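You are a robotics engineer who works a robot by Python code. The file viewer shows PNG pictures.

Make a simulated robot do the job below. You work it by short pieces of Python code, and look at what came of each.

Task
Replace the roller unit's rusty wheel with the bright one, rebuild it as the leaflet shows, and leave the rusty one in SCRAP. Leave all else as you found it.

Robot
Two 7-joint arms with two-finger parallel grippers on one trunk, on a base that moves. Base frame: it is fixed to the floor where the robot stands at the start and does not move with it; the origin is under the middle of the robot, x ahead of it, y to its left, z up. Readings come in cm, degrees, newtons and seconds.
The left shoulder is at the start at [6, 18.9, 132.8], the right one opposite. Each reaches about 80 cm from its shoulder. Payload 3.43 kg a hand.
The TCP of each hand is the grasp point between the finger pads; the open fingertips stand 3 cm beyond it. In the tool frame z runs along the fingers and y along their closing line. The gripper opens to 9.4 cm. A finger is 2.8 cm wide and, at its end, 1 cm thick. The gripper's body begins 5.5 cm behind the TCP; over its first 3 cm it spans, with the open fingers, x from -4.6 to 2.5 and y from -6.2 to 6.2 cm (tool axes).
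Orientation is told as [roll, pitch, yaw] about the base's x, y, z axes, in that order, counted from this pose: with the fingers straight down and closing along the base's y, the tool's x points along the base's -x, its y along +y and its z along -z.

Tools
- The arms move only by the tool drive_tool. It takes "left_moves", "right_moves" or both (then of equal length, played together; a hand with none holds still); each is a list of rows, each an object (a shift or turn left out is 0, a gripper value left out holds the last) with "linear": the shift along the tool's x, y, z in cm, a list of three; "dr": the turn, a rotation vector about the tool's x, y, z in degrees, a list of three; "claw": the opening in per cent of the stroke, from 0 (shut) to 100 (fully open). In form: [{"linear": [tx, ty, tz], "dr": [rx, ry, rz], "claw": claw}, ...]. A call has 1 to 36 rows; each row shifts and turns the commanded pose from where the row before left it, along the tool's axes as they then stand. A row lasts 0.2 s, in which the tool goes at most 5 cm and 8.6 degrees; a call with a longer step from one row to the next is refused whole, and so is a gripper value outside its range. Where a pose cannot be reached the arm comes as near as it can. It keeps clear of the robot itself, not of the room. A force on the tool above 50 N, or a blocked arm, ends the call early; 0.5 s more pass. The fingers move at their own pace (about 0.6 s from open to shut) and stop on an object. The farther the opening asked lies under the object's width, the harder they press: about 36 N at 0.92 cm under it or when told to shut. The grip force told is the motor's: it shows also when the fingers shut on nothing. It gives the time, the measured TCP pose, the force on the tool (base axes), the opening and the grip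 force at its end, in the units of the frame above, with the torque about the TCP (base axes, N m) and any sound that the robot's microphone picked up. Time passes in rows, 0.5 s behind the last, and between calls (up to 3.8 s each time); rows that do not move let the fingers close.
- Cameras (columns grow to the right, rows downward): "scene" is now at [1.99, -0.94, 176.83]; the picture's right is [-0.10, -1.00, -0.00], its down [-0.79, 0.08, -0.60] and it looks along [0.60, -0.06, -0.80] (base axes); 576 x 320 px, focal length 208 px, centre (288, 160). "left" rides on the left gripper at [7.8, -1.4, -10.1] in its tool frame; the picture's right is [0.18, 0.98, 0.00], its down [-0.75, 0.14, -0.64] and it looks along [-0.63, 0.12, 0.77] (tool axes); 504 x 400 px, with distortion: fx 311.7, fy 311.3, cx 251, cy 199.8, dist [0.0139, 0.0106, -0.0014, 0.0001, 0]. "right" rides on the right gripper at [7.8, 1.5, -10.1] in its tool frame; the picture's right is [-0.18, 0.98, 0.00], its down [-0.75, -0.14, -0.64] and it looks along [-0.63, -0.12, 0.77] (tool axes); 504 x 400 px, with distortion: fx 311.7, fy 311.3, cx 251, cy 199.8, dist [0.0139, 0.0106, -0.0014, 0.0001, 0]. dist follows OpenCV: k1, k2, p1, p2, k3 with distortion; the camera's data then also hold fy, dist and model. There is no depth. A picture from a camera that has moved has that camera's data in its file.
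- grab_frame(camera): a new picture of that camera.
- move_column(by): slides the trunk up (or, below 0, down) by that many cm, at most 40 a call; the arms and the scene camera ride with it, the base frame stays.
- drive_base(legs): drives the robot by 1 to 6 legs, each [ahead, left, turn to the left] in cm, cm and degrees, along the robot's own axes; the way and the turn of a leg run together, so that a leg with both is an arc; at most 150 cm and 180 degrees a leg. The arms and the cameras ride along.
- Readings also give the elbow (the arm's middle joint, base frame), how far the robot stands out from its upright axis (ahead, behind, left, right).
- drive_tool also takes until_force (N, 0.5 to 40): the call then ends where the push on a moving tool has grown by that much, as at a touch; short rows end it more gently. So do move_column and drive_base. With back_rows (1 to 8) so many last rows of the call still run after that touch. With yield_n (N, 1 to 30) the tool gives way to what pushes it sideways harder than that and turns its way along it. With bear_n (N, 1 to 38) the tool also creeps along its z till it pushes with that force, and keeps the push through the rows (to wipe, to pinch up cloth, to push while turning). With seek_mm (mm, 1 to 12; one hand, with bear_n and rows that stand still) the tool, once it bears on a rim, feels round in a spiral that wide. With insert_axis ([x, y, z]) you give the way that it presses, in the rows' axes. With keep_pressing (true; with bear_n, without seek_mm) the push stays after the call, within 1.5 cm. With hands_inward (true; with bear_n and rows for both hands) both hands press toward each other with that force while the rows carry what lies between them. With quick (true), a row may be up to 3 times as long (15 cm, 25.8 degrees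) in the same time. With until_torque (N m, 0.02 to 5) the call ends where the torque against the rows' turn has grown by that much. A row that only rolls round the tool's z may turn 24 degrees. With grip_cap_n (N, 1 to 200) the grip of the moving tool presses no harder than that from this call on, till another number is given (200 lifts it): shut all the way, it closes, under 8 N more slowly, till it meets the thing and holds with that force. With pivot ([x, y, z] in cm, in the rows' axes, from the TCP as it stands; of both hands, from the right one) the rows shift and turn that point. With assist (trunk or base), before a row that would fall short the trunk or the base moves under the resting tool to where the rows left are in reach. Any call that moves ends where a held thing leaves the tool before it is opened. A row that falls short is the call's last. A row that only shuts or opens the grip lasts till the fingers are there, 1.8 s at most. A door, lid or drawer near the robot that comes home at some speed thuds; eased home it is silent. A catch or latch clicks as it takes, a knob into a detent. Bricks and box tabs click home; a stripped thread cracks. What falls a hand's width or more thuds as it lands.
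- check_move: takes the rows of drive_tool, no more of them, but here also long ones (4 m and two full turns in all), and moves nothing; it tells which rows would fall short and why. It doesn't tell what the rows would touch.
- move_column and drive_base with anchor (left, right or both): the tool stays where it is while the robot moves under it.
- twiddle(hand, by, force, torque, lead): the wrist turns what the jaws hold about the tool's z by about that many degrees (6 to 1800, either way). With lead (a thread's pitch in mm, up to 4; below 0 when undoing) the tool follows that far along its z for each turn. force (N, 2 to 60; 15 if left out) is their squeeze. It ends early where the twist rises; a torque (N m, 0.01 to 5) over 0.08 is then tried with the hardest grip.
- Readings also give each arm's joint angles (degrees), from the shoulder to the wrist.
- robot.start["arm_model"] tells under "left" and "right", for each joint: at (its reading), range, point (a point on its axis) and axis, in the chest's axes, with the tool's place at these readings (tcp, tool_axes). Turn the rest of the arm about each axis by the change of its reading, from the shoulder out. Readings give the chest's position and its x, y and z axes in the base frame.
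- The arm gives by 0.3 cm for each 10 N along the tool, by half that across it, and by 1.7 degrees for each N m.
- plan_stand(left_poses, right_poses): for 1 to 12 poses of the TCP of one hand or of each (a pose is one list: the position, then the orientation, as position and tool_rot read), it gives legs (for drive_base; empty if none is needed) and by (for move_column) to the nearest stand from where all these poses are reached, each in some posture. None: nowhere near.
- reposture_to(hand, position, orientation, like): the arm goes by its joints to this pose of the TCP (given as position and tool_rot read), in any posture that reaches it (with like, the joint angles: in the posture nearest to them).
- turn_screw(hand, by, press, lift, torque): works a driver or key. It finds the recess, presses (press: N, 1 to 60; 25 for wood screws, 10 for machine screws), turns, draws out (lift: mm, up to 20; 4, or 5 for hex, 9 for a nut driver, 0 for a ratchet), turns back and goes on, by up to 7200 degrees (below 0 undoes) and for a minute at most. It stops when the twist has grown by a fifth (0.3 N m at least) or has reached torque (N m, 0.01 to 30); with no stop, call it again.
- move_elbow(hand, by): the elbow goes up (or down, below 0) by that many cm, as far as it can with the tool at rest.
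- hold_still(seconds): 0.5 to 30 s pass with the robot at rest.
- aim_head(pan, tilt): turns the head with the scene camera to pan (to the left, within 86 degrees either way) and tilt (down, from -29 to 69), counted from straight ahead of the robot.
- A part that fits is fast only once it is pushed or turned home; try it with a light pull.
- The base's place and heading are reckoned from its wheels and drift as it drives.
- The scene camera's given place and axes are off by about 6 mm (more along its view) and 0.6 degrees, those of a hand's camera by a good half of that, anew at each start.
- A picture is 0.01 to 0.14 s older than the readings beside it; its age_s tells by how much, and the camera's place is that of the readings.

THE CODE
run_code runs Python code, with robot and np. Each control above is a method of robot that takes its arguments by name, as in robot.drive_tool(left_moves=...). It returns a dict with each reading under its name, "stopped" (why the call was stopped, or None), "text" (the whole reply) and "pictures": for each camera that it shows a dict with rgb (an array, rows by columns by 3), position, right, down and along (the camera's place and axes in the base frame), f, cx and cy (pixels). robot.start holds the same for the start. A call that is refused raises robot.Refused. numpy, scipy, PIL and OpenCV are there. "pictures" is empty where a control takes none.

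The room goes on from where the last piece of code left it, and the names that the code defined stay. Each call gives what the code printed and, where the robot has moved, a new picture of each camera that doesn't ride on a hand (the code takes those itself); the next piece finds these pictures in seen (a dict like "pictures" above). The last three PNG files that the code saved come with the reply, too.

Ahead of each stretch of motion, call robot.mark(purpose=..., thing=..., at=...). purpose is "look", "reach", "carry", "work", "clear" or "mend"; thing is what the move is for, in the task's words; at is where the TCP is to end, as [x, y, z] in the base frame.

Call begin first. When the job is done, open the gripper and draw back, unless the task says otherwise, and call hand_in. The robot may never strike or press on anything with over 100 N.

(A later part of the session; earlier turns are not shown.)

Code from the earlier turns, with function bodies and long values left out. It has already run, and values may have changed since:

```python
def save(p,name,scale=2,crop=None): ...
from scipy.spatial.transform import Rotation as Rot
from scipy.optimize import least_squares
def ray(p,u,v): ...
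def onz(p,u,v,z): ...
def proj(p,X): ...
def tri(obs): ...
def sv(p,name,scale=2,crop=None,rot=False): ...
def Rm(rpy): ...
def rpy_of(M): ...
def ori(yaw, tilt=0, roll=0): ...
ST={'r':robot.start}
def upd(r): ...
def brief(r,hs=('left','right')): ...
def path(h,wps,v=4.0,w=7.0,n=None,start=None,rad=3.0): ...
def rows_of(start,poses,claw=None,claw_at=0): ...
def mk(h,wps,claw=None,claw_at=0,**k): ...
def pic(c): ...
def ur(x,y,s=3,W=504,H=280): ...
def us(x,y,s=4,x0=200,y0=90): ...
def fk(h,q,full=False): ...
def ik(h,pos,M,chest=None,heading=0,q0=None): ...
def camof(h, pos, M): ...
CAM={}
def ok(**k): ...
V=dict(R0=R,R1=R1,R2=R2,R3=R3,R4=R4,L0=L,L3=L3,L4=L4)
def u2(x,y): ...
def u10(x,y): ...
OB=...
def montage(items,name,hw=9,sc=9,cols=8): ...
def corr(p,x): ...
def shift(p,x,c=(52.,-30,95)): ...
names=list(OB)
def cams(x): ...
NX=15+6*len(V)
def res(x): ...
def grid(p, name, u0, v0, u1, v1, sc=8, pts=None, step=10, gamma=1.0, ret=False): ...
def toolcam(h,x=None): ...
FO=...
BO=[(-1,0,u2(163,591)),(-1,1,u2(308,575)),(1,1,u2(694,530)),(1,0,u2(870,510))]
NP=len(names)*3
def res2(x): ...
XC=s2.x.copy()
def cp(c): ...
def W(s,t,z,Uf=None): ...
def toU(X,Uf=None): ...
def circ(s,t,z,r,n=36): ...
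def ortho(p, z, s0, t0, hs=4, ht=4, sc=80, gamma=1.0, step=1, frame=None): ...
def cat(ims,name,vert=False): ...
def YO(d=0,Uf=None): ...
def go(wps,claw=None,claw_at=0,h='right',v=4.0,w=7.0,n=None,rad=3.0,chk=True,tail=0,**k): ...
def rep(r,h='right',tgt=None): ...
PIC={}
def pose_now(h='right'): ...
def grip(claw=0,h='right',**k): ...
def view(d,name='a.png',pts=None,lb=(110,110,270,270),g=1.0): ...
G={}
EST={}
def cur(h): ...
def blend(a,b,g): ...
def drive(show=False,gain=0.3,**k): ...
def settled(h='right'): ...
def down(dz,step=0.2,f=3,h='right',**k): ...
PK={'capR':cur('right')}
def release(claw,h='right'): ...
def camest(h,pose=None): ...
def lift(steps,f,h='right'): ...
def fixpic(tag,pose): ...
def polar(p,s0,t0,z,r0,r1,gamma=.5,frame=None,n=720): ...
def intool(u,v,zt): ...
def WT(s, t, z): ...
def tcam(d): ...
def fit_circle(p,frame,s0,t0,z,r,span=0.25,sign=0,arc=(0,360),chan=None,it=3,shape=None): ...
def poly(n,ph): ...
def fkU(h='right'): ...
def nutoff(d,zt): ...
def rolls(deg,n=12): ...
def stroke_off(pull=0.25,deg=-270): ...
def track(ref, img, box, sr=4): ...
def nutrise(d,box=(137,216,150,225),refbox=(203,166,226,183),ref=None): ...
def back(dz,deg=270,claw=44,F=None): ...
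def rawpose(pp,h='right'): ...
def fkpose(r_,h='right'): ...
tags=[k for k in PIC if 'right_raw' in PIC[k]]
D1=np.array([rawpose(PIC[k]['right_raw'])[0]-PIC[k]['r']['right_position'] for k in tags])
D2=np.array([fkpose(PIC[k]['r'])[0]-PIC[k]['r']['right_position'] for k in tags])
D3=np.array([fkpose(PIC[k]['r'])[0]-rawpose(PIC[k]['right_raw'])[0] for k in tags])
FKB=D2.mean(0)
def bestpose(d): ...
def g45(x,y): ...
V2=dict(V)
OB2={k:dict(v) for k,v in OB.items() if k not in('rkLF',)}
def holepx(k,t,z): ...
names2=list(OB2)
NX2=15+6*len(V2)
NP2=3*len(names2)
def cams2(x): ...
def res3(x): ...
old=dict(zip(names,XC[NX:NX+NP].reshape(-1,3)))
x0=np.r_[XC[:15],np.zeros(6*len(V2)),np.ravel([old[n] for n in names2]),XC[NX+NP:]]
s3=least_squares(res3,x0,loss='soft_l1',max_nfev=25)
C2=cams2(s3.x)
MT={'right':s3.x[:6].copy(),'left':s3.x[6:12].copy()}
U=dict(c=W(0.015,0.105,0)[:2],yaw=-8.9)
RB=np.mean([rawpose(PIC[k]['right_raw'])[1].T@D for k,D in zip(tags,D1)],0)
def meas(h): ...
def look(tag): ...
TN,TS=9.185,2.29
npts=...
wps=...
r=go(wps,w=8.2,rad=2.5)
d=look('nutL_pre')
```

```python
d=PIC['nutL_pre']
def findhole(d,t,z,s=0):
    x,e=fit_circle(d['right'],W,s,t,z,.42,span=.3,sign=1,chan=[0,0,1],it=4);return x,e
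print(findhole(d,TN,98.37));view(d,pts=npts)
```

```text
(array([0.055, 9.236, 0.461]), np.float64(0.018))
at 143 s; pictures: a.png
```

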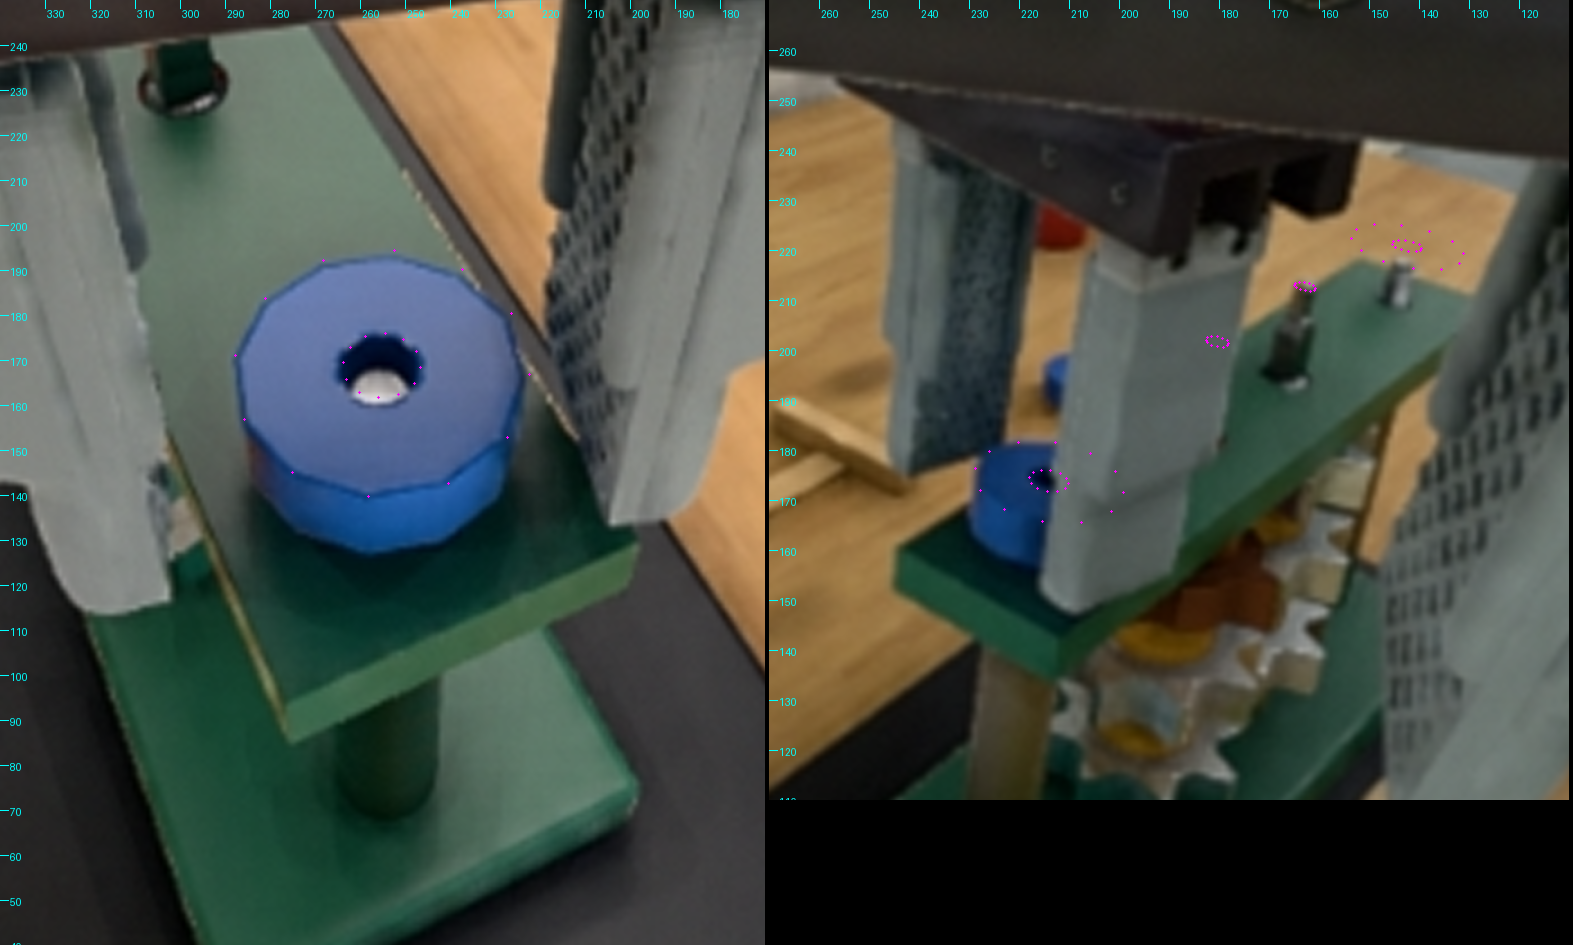

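```python
EST['right']=(W(0.27,9.56,100.36),cur('right')[1])
r=go([(W(0,TN,100.2),YO(-195))],n=2);settled()
d=look('nutL_pre2');print(findhole(d,TN,98.37))
```

```text
t 143.5 U [ -0.03   8.99 100.12] rot [-0.1, 0.1, -113.9] err [-0.03 -0.19 -0.08] F [-0.5, 0.3, 0.5] T [0.03, 0.03, -0.01] gap 4.46 gf 0.0 stop None []
  est U [ -0.01   9.14 100.17] rpy [  -0.04    0.02 -113.89] | meas [ -0.03   9.03 100.1 ] [  -0.14    0.08 -113.87]
(array([-0.094,  9.157,  0.442]), np.float64(0.015))
at 144 s; pictures: scene
```

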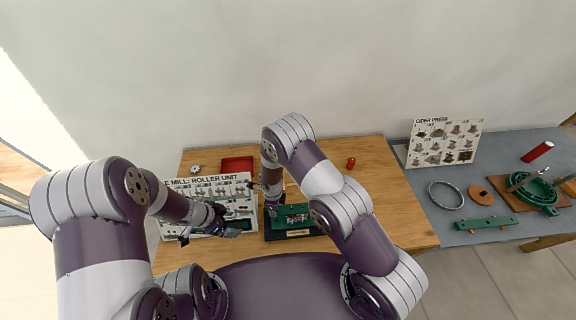

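```python
robot.mark(purpose='work',thing='left blue nut',at=W(0,TN,100.8).tolist())
LB=dict(box=(205,168,224,181),refbox=(160,188,172,212),ref=PIC['nutR_rel']['left']['rgb'])
pull=0.3
r=stroke_off(pull);turns=.75
back(pull-0.094,F=r['right_mean force']);d=look('nutL_b0');print(turns,findhole(d,TN,98.37+.125*turns),toU(d['pose'][0]).round(2),rpy_of(d['pose'][1]).round(2))
cat([grid(PIC[k]['right'],'',190,70,300,200,6.3,ret=True,gamma=.6) for k in('nutL_pre2','nutL_b0')],'a.png');
```

```text
t 147.3 U [ -0.07   9.24 100.21] [0.2, -0.2, 156.0] Fm [-2.15, 4.81, -6.93] T [0.08, -0.05, -0.05] gap 2.88 None []
0.75 (array([-0.042,  9.147,  0.451]), np.float64(0.016)) [ -0.11   9.13 100.22] [  -0.25   -0.28 -114.  ]
at 152 s; pictures: scene, a.png
```

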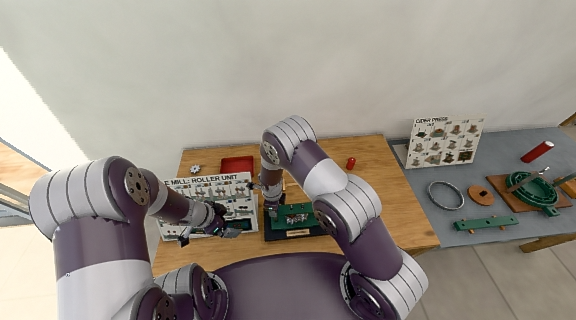

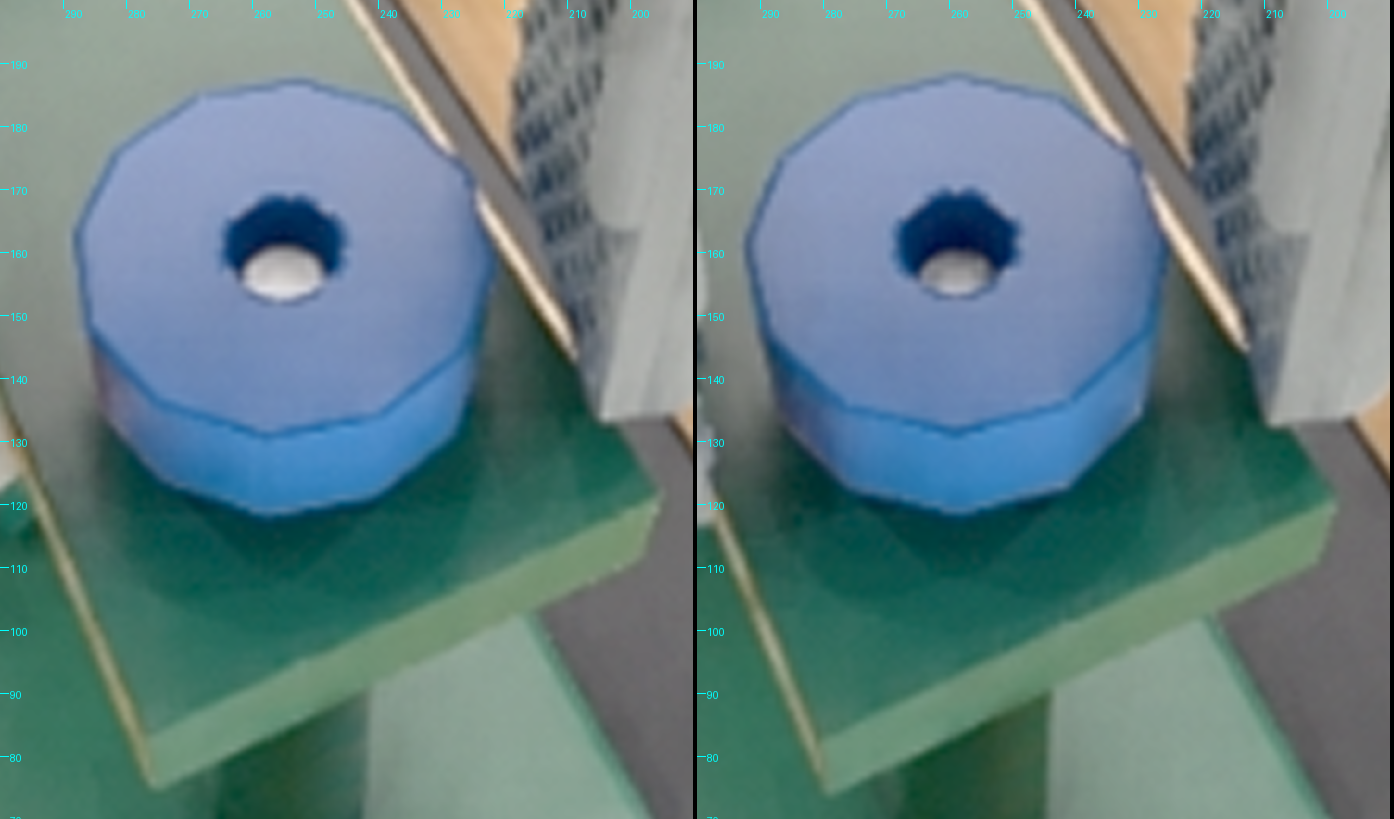

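```python
for i in range(6):
    r=stroke_off(pull);turns+=.75;F=r['right_mean force']
    if F[2]>-2.2: print('free?');break
    back(pull-0.094,F=F);d=look('nutL_b%d'%(i+1));print(turns,findhole(d,TN,98.37+.125*turns),toU(d['pose'][0]).round(2),rpy_of(d['pose'][1]).round(2))
print(turns)
d=look('nutL_s');view(d)
```

```text
t 155.8 U [ -0.09   9.1  100.35] [0.1, -0.1, 155.7] Fm [3.92, 1.6, -5.24] T [0.01, 0.01, -0.02] gap 2.86 None []
1.5 (array([-0.034,  9.182,  0.447]), np.float64(0.011)) [ -0.08   9.12 100.29] [   0.03   -0.25 -114.37]
t 164.1 U [  0.05   9.24 100.36] [0.0, -0.3, 155.8] Fm [0.05, 2.71, -7.0] T [0.1, -0.04, -0.02] gap 2.84 None []
2.25 (array([0.005, 9.15 , 0.446]), np.float64(0.013)) [  0.02   9.11 100.41] [  -0.14    0.08 -114.3 ]
t 171.9 U [ -0.12   9.29 100.49] [-0.1, -0.1, 155.9] Fm [-0.51, 0.45, -6.53] T [0.0, -0.05, -0.02] gap 2.86 None []
3.0 (array([-0.032,  9.19 ,  0.444]), np.float64(0.011)) [ -0.03   9.29 100.5 ] [  -0.19   -0.27 -114.35]
t 179.8 U [ -0.01   9.12 100.5 ] [0.0, -0.1, 155.6] Fm [0.69, 0.11, -6.46] T [0.07, -0.02, -0.01] gap 2.88 None []
3.75 (array([-0.057,  9.081,  0.444]), np.float64(0.01)) [ -0.06   9.11 100.54] [   0.1    -0.4  -114.49]
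t 187.6 U [ -0.04   9.05 100.84] [0.4, -0.2, 155.8] Fm [-0.16, 0.88, 0.13] T [0.04, 0.03, -0.02] gap 2.88 None []
free?
4.5
at 188 s; pictures: scene, a.png
```

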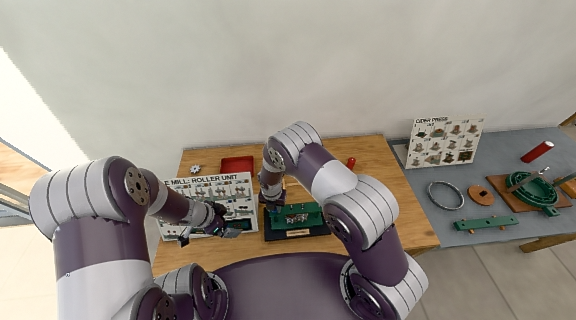

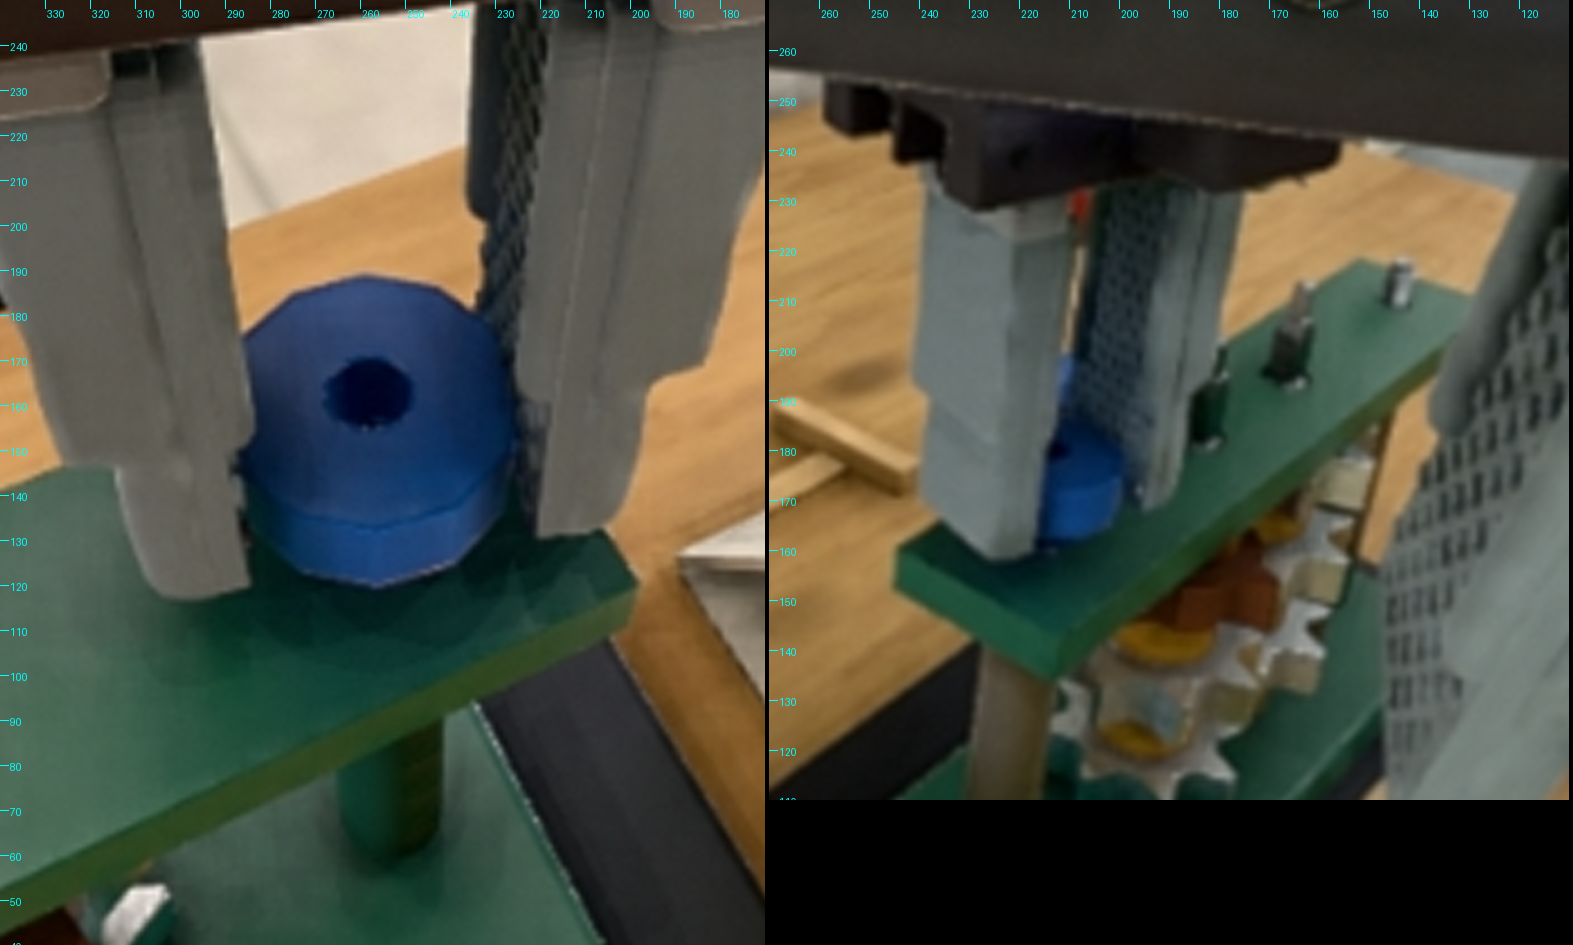

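```python
robot.mark(purpose='carry',thing='left blue nut',at=W(16,-24.7,85.7).tolist())
r=lift([.2]*2+[.5]*3,8);assert not r['stopped'];settled()
d=look('nutL_up');view(d,'a.png')
r=go([(W(1,6,104.5),YO(68)),(W(10,-16,103),YO(25)),(W(16,-24.7,95),YO(3)),(W(16,-24.7,86.4),YO(0))]);settled()
r=down(1.6,0.2,3);PK['nutL']=cur('right');d=look('nutL_set')
assert r['stopped']
robot.mark(purpose='clear',thing='left blue nut',at=W(16,-24.7,92).tolist())
release(48);d=look('nutL_rel');view(d,'b.png')
```

```text
t 189.0 U [ -0.01   9.16 102.77] rot [0.5, 0.0, 155.7] err None F [-0.4, -0.3, -0.7] T [0.01, 0.0, 0.0] gap 2.88 gf 35.9 stop None []
  est U [ -0.02   9.17 102.71] rpy [  0.3   -0.08 155.69] | meas [  0.01   9.17 102.77] [  0.47  -0.05 155.65]
t 193.0 U [ 16.29 -24.57  86.39] rot [0.1, -0.2, 81.3] err [ 0.29  0.13 -0.01] F [-0.2, 0.3, 0.1] T [0.03, 0.0, -0.01] gap 2.88 gf 36.9 stop None []
  est U [ 16.06 -24.65  86.38] rpy [ 0.02 -0.07 81.19] | meas [ 16.21 -24.55  86.34] [ 0.08 -0.24 81.4 ]
t 194.8 U [ 16.04 -24.66  85.55] rot [0.0, -0.2, 81.3] err None F [0.0, 0.5, 0.8] T [0.0, -0.02, 0.02] gap 2.88 gf 36.4 stop stopped in row 6 (right hand): the force on the tool changed by as much as was asked; the commanded pose now lies on the row's line, as far along as the tool got ["stopped in row 6 (right hand): the force on the tool changed by as much as was asked; the commanded pose now lies on the row's line, as far along as the tool got"]
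  est U [ 16.1  -24.63  85.52] rpy [-0.01 -0.28 81.36] | meas [ 16.1  -24.63  85.52] [-0.01 -0.28 81.36]
t 195.3 U [ 16.04 -24.69  85.53] rot [0.1, -0.2, 81.3] err None F [0.8, -0.1, -1.1] T [0.01, -0.04, 0.01] gap 4.48 gf 0.0 stop None []
at 195 s; pictures: scene, a.png, b.png
```

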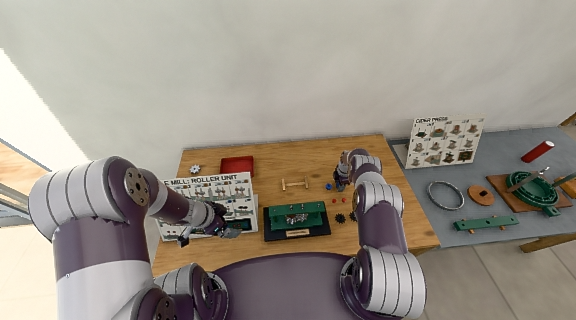

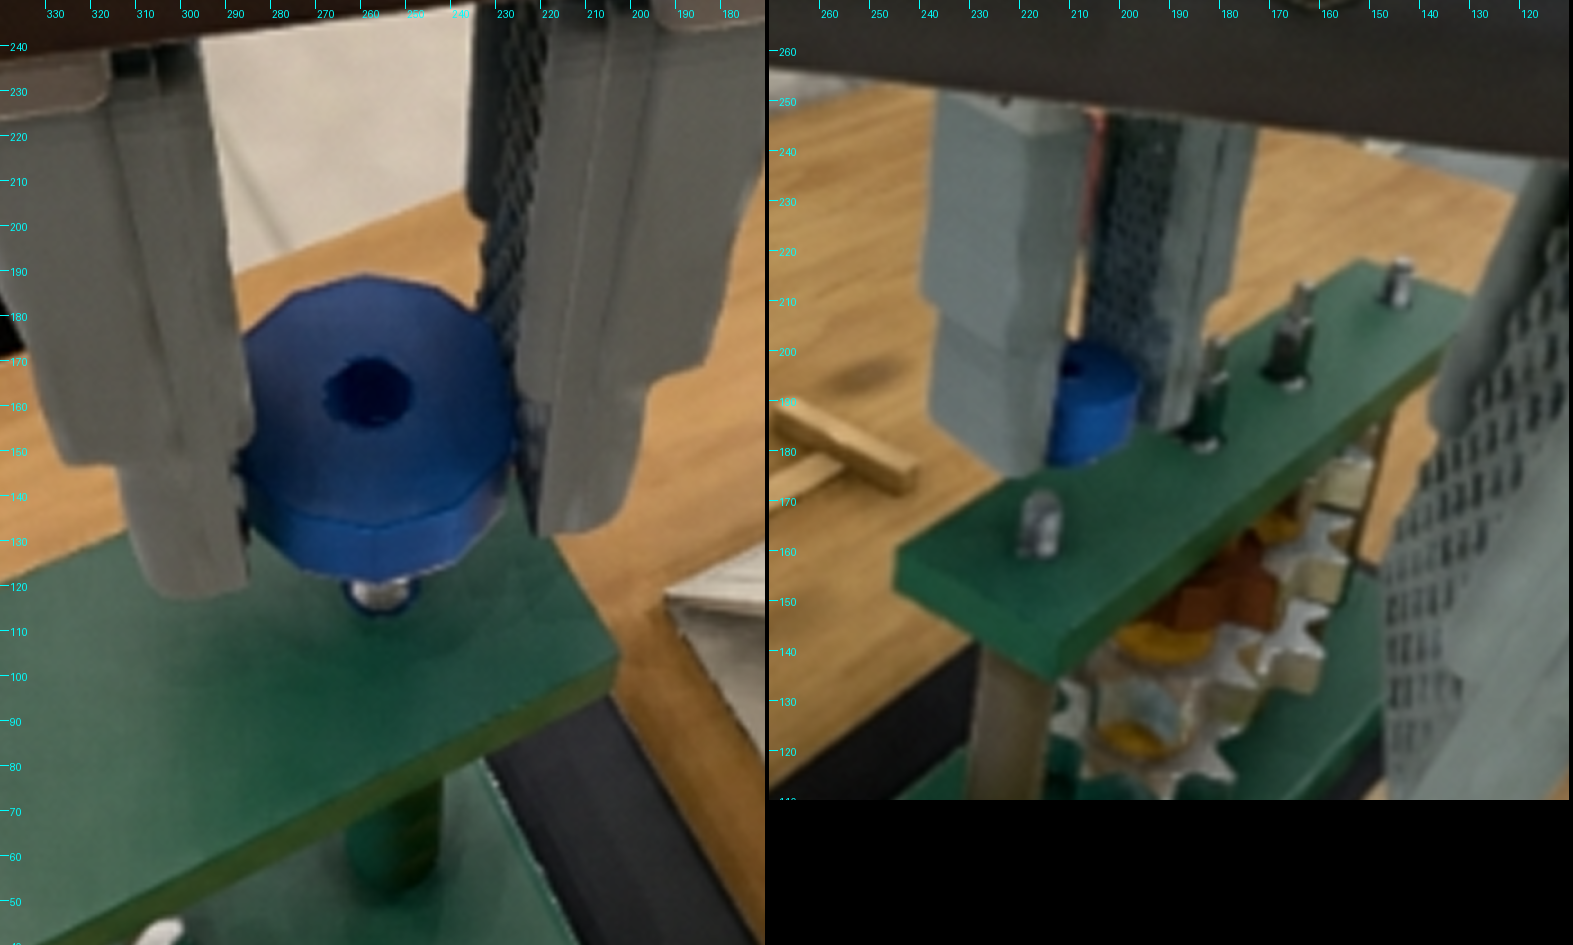

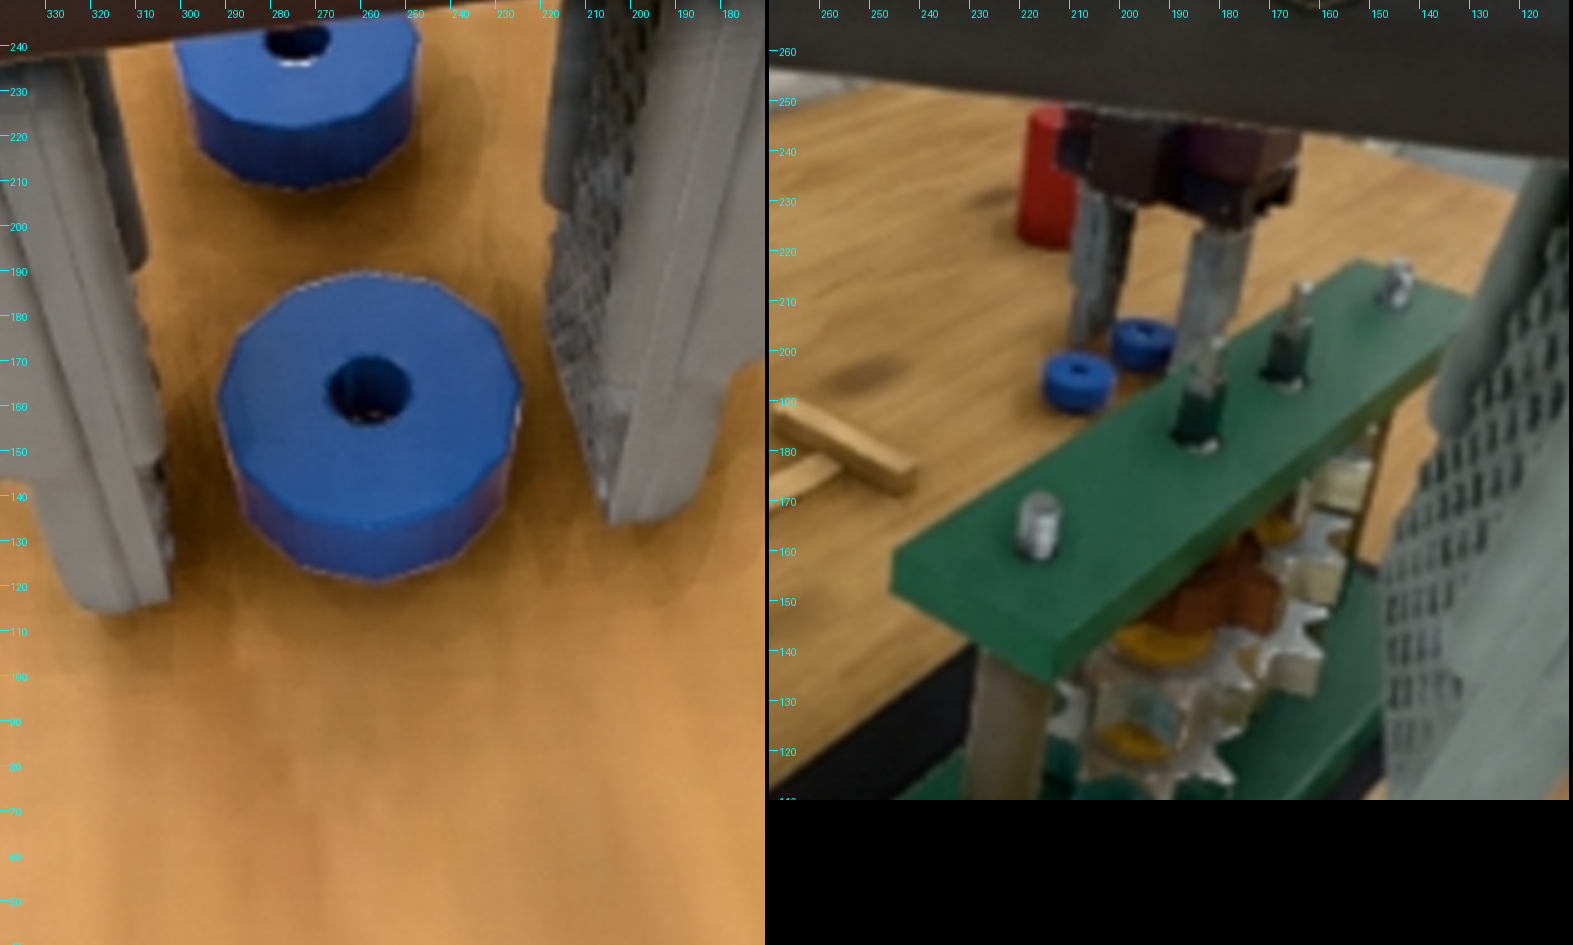

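```python
print(ik('right',W(19.2,-2.05,86.4),YO())[:2],ik('right',W(19.2,-2.05,103),YO())[:2])
robot.mark(purpose='reach',thing='bridge',at=W(0,0,98.7).tolist())
r=go([(W(16,-24.7,94),YO()),(W(9,-14,104.5),None),(W(0,0,105),None),(W(0,0,101.5),None)],claw=62,claw_at=3,rad=2.5);settled()
d=look('br_pre')
def rect(s0,s1,t0,t1,z,n=20):
    a=np.linspace(0,1,n);return np.vstack([W(s0+(s1-s0)*a,t,z) for t in(t0,t1)]+[W(s_,t0+(t1-t0)*np.linspace(0,1,3*n),z) for s_ in(s0,s1)])
bpts=np.vstack([rect(-2.15,2.15,-11.45,11.45,96.6)]+[circ(0,t,99.28,.27,12) for t in(TS,-TS)]+[circ(0,t,96.6,.62,16) for t in(TS,-TS)]+[circ(0,t,97.8,.35,12) for t in(TN,-TN)])
view(d,pts=bpts)
```

```text
(array([ -0.7,  88.5,  14.5,  41.3,   0.1,  35.8, -80.4]), np.float64(0.0)) (array([ -0.7,  57.7,  17.6,  66.2,   0.1,  38.6, -80.5]), np.float64(0.0))
t 199.1 U [  0.2    0.1  101.48] rot [-0.2, 0.1, 81.3] err [ 0.2   0.1  -0.02] F [0.2, -0.5, -0.7] T [-0.02, 0.01, 0.0] gap 5.86 gf 0.0 stop None []
  est U [  0.05   0.03 101.49] rpy [-0.06  0.01 81.14] | meas [  0.18   0.09 101.48] [-0.19  0.04 81.23]
at 199 s; pictures: scene, a.png
```

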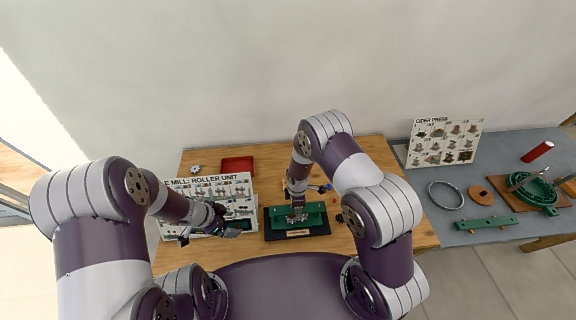

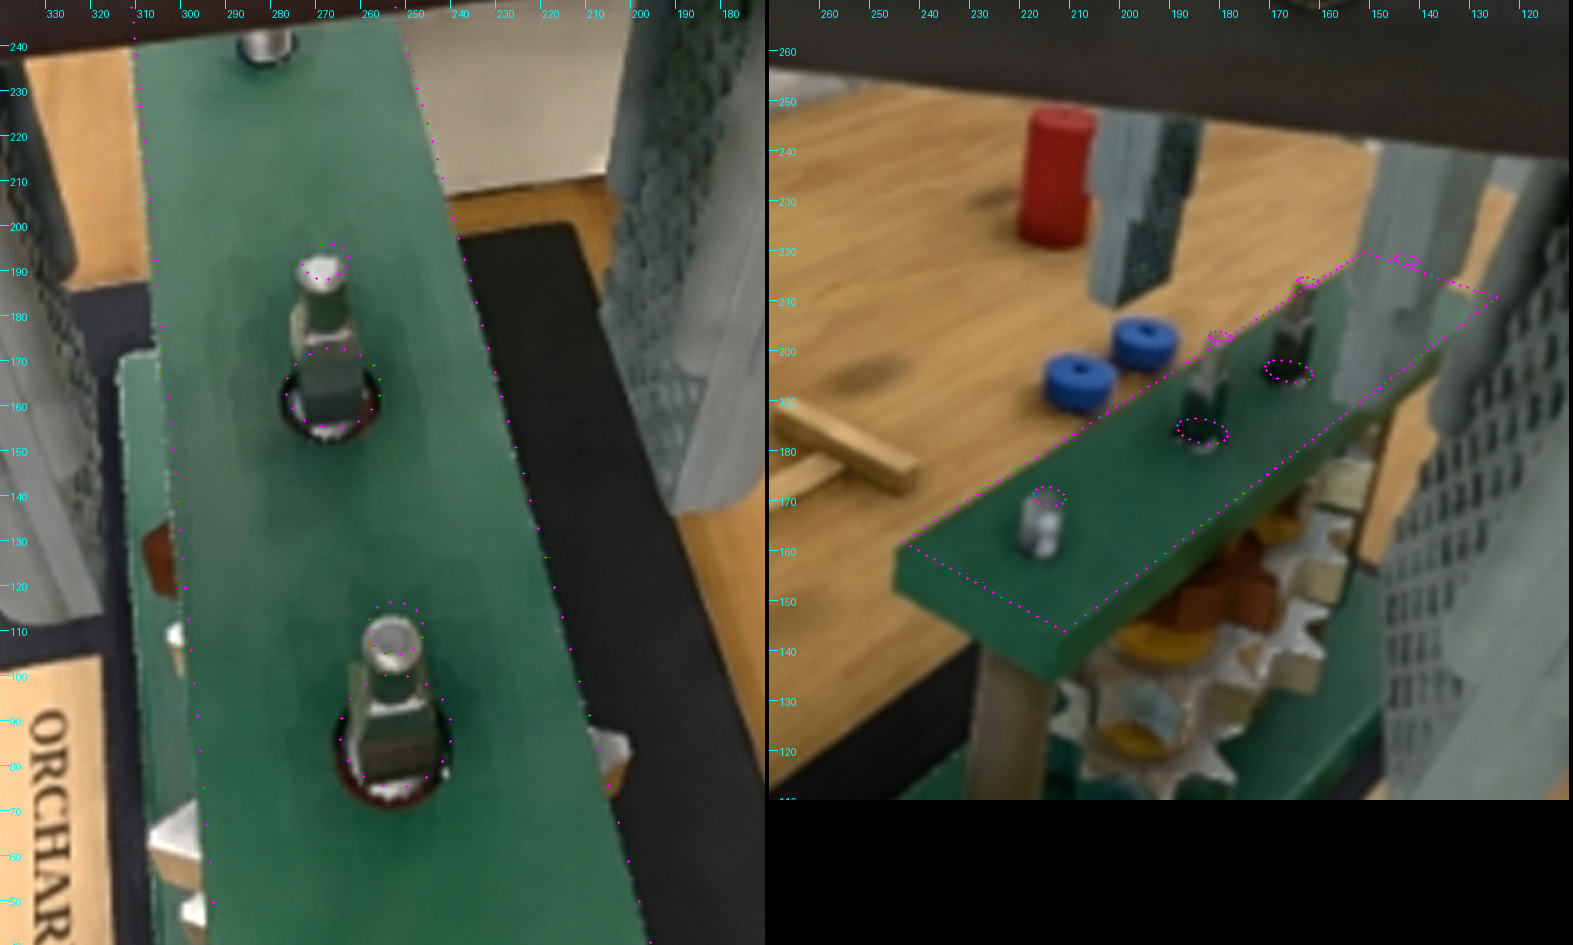

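```python
p,M=meas('right');EST['right']=(W(0.17,0.12,101.5),M)
r=go([(W(0,0,98.7),YO())],v=1.5);settled()
r=grip(0);G['br']=meas('right');settled();d=look('br_grip');view(d,'a.png',pts=bpts)
assert 3.8<r['right_finger_gap']<4.6
robot.mark(purpose='carry',thing='bridge',at=W(19.2,-2.05,86.4).tolist())
r=lift([.25]*2+[.5]*8,14);settled()
d=look('br_up');view(d,'b.png')
```

```text
t 200.3 U [ 0.05  0.01 98.57] rot [0.0, 0.2, 80.8] err [ 0.05  0.01 -0.13] F [-0.1, -0.6, -0.1] T [-0.03, 0.02, 0.02] gap 5.86 gf 0.1 stop None []
  est U [-0.01 -0.01 98.67] rpy [ 0.01  0.06 81.02] | meas [-0.04 -0.04 98.61] [ 0.03  0.21 80.83]
t 201.4 U [-0.14  0.08 98.59] rot [0.2, 0.2, 80.9] err None F [-0.6, -1.0, 0.9] T [-0.06, -0.01, 0.01] gap 4.38 gf 36.3 stop None []
  est U [-0.02 -0.01 98.67] rpy [ 0.06  0.11 81.  ] | meas [-0.05  0.01 98.66] [ 0.17  0.21 80.95]
t 203.9 U [  0.06   0.09 103.12] rot [0.2, 0.2, 80.9] err None F [-0.9, 0.1, -2.9] T [-0.04, -0.01, 0.0] gap 4.38 gf 36.1 stop None []
  est U [ -0.03  -0.   103.14] rpy [ 0.11  0.15 80.98] | meas [ -0.04  -0.   103.08] [ 0.25  0.24 80.92]
at 204 s; pictures: scene, a.png, b.png
```

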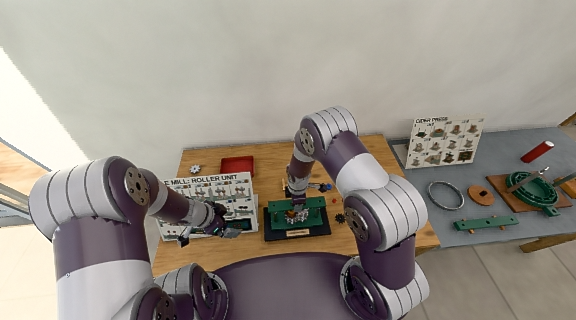

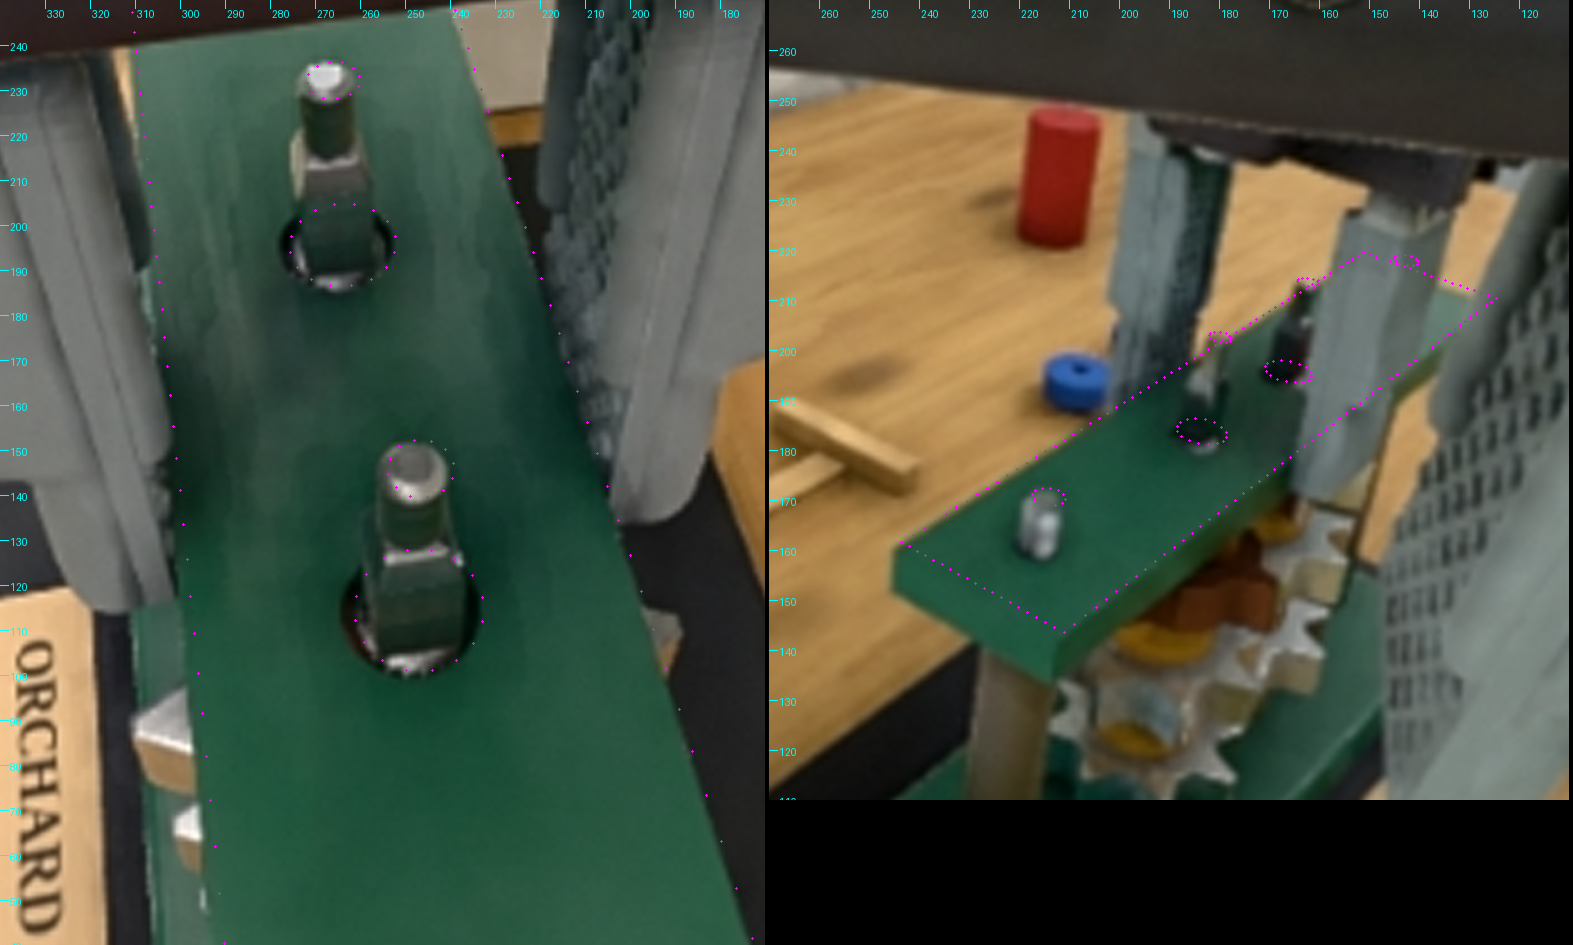

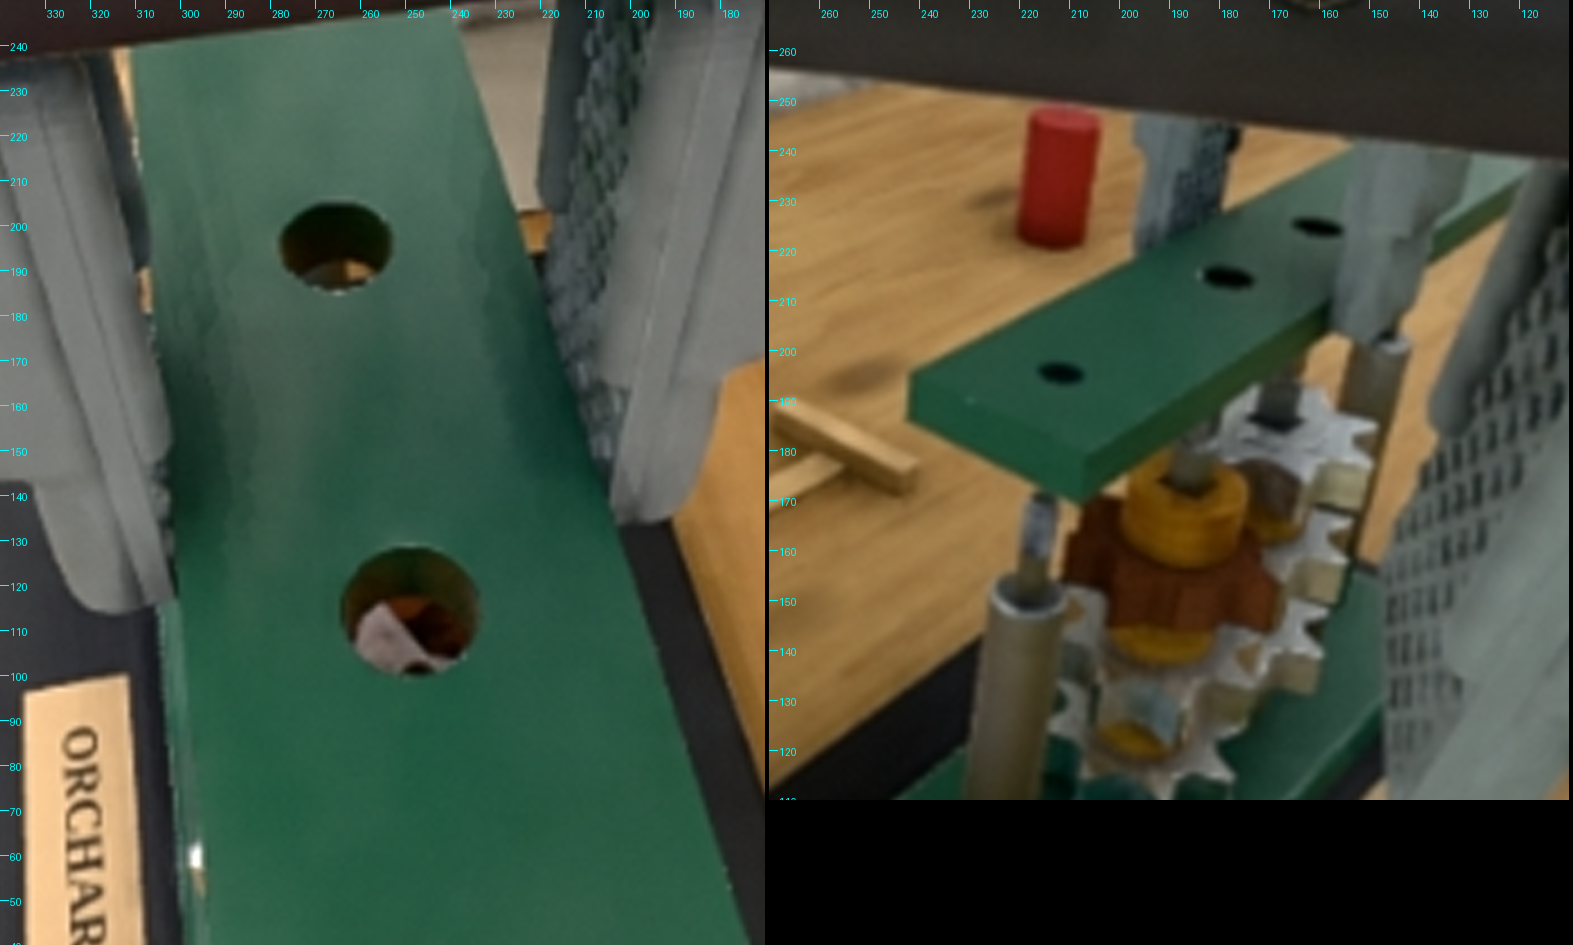

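```python
r=go([(W(9,-1,103.6),YO()),(W(19.3,-2.05,96),None),(W(19.3,-2.05,87.2),None)]);settled()
d=look('br_low')
r=down(1.6,0.2,3.5);PK['br']=cur('right');d=look('br_set')
a=grid(d['right'],'',100,0,420,250,3,ret=True);b=grid(d['left'],'',110,90,360,270,3.5,ret=True);cat([a,b],'a.png');
```

```text
t 206.4 U [19.4  -2.28 86.94] rot [0.0, -0.1, 81.0] err [ 0.1  -0.23 -0.26] F [1.0, -0.2, -3.7] T [-0.01, -0.01, 0.0] gap 4.38 gf 35.9 stop None []
  est U [19.32 -2.14 87.14] rpy [-0.02 -0.02 81.07] | meas [19.38 -2.34 87.  ] [-0.05 -0.06 81.  ]
t 207.9 U [19.35 -2.18 86.6 ] rot [0.0, 0.2, 81.0] err None F [-0.2, -0.9, -1.8] T [-0.08, -0.05, 0.02] gap 4.38 gf 35.6 stop stopped in row 5 (right hand): the force on the tool changed by as much as was asked; the commanded pose now lies on the row's line, as far along as the tool got ["stopped in row 5 (right hand): the force on the tool changed by as much as was asked; the commanded pose now lies on the row's line, as far along as the tool got"]
  est U [19.24 -2.15 86.68] rpy [ 0.01  0.21 81.05] | meas [19.24 -2.15 86.68] [ 0.01  0.21 81.05]
at 208 s; pictures: scene, a.png
```

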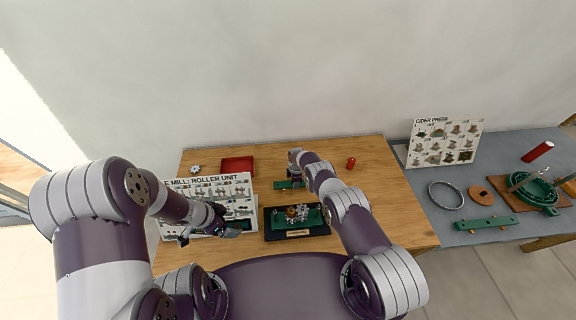

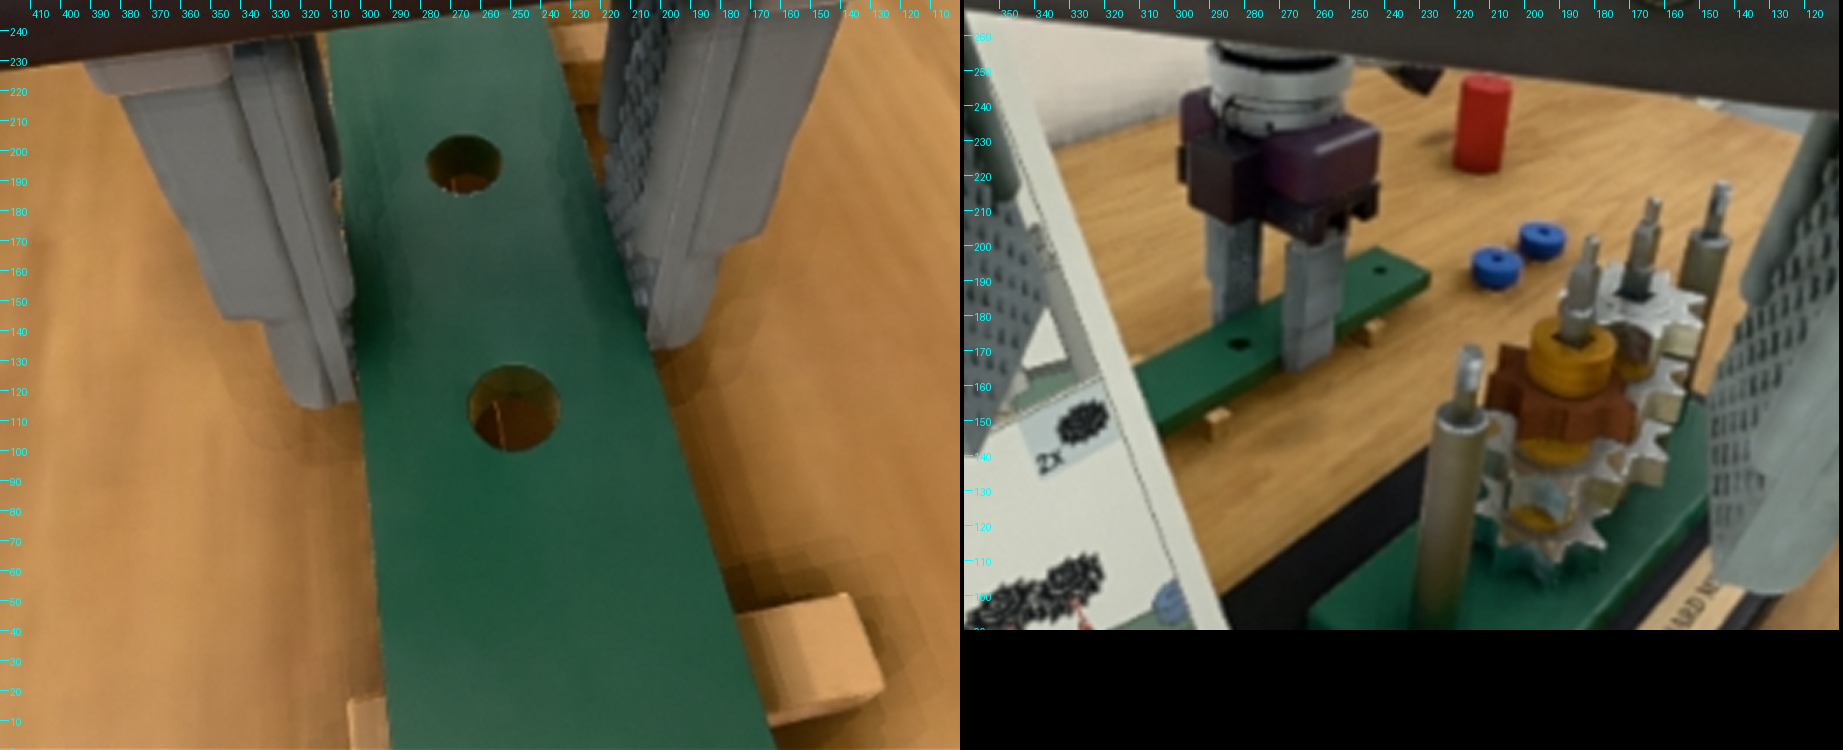

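```python
robot.mark(purpose='clear',thing='bridge',at=W(19.3,-2.05,93).tolist())
release(62);d=look('br_rel')
robot.mark(purpose='reach',thing='right top wheel',at=W(0,-TS,97).tolist())
r=go([(W(19.3,-2.1,95),YO()),(W(10,-2.2,104),None),(W(0,-TS,104.5),None),(W(0,-TS,101.5),None)],claw=80,claw_at=3,rad=2.5);settled()
d=look('wh_pre')
view(d,'a.png')
cat([ortho(d['right'],95.2,0,0,4,6.5,100,.9)],'b.png');
```

```text
t 208.7 U [19.31 -2.16 86.61] rot [0.1, 0.2, 81.0] err None F [0.8, 0.2, 0.0] T [0.0, 0.0, -0.03] gap 5.85 gf 0.0 stop None []
t 211.4 U [  0.14  -2.33 101.64] rot [-0.3, -0.2, 81.0] err [ 0.14 -0.04  0.14] F [-0.6, 0.2, -0.4] T [0.0, 0.01, -0.01] gap 7.58 gf 0.0 stop None []
  est U [  0.03  -2.28 101.55] rpy [-0.07 -0.08 81.06] | meas [  0.11  -2.26 101.67] [-0.22 -0.27 80.98]
at 211 s; pictures: scene, a.png, b.png
```

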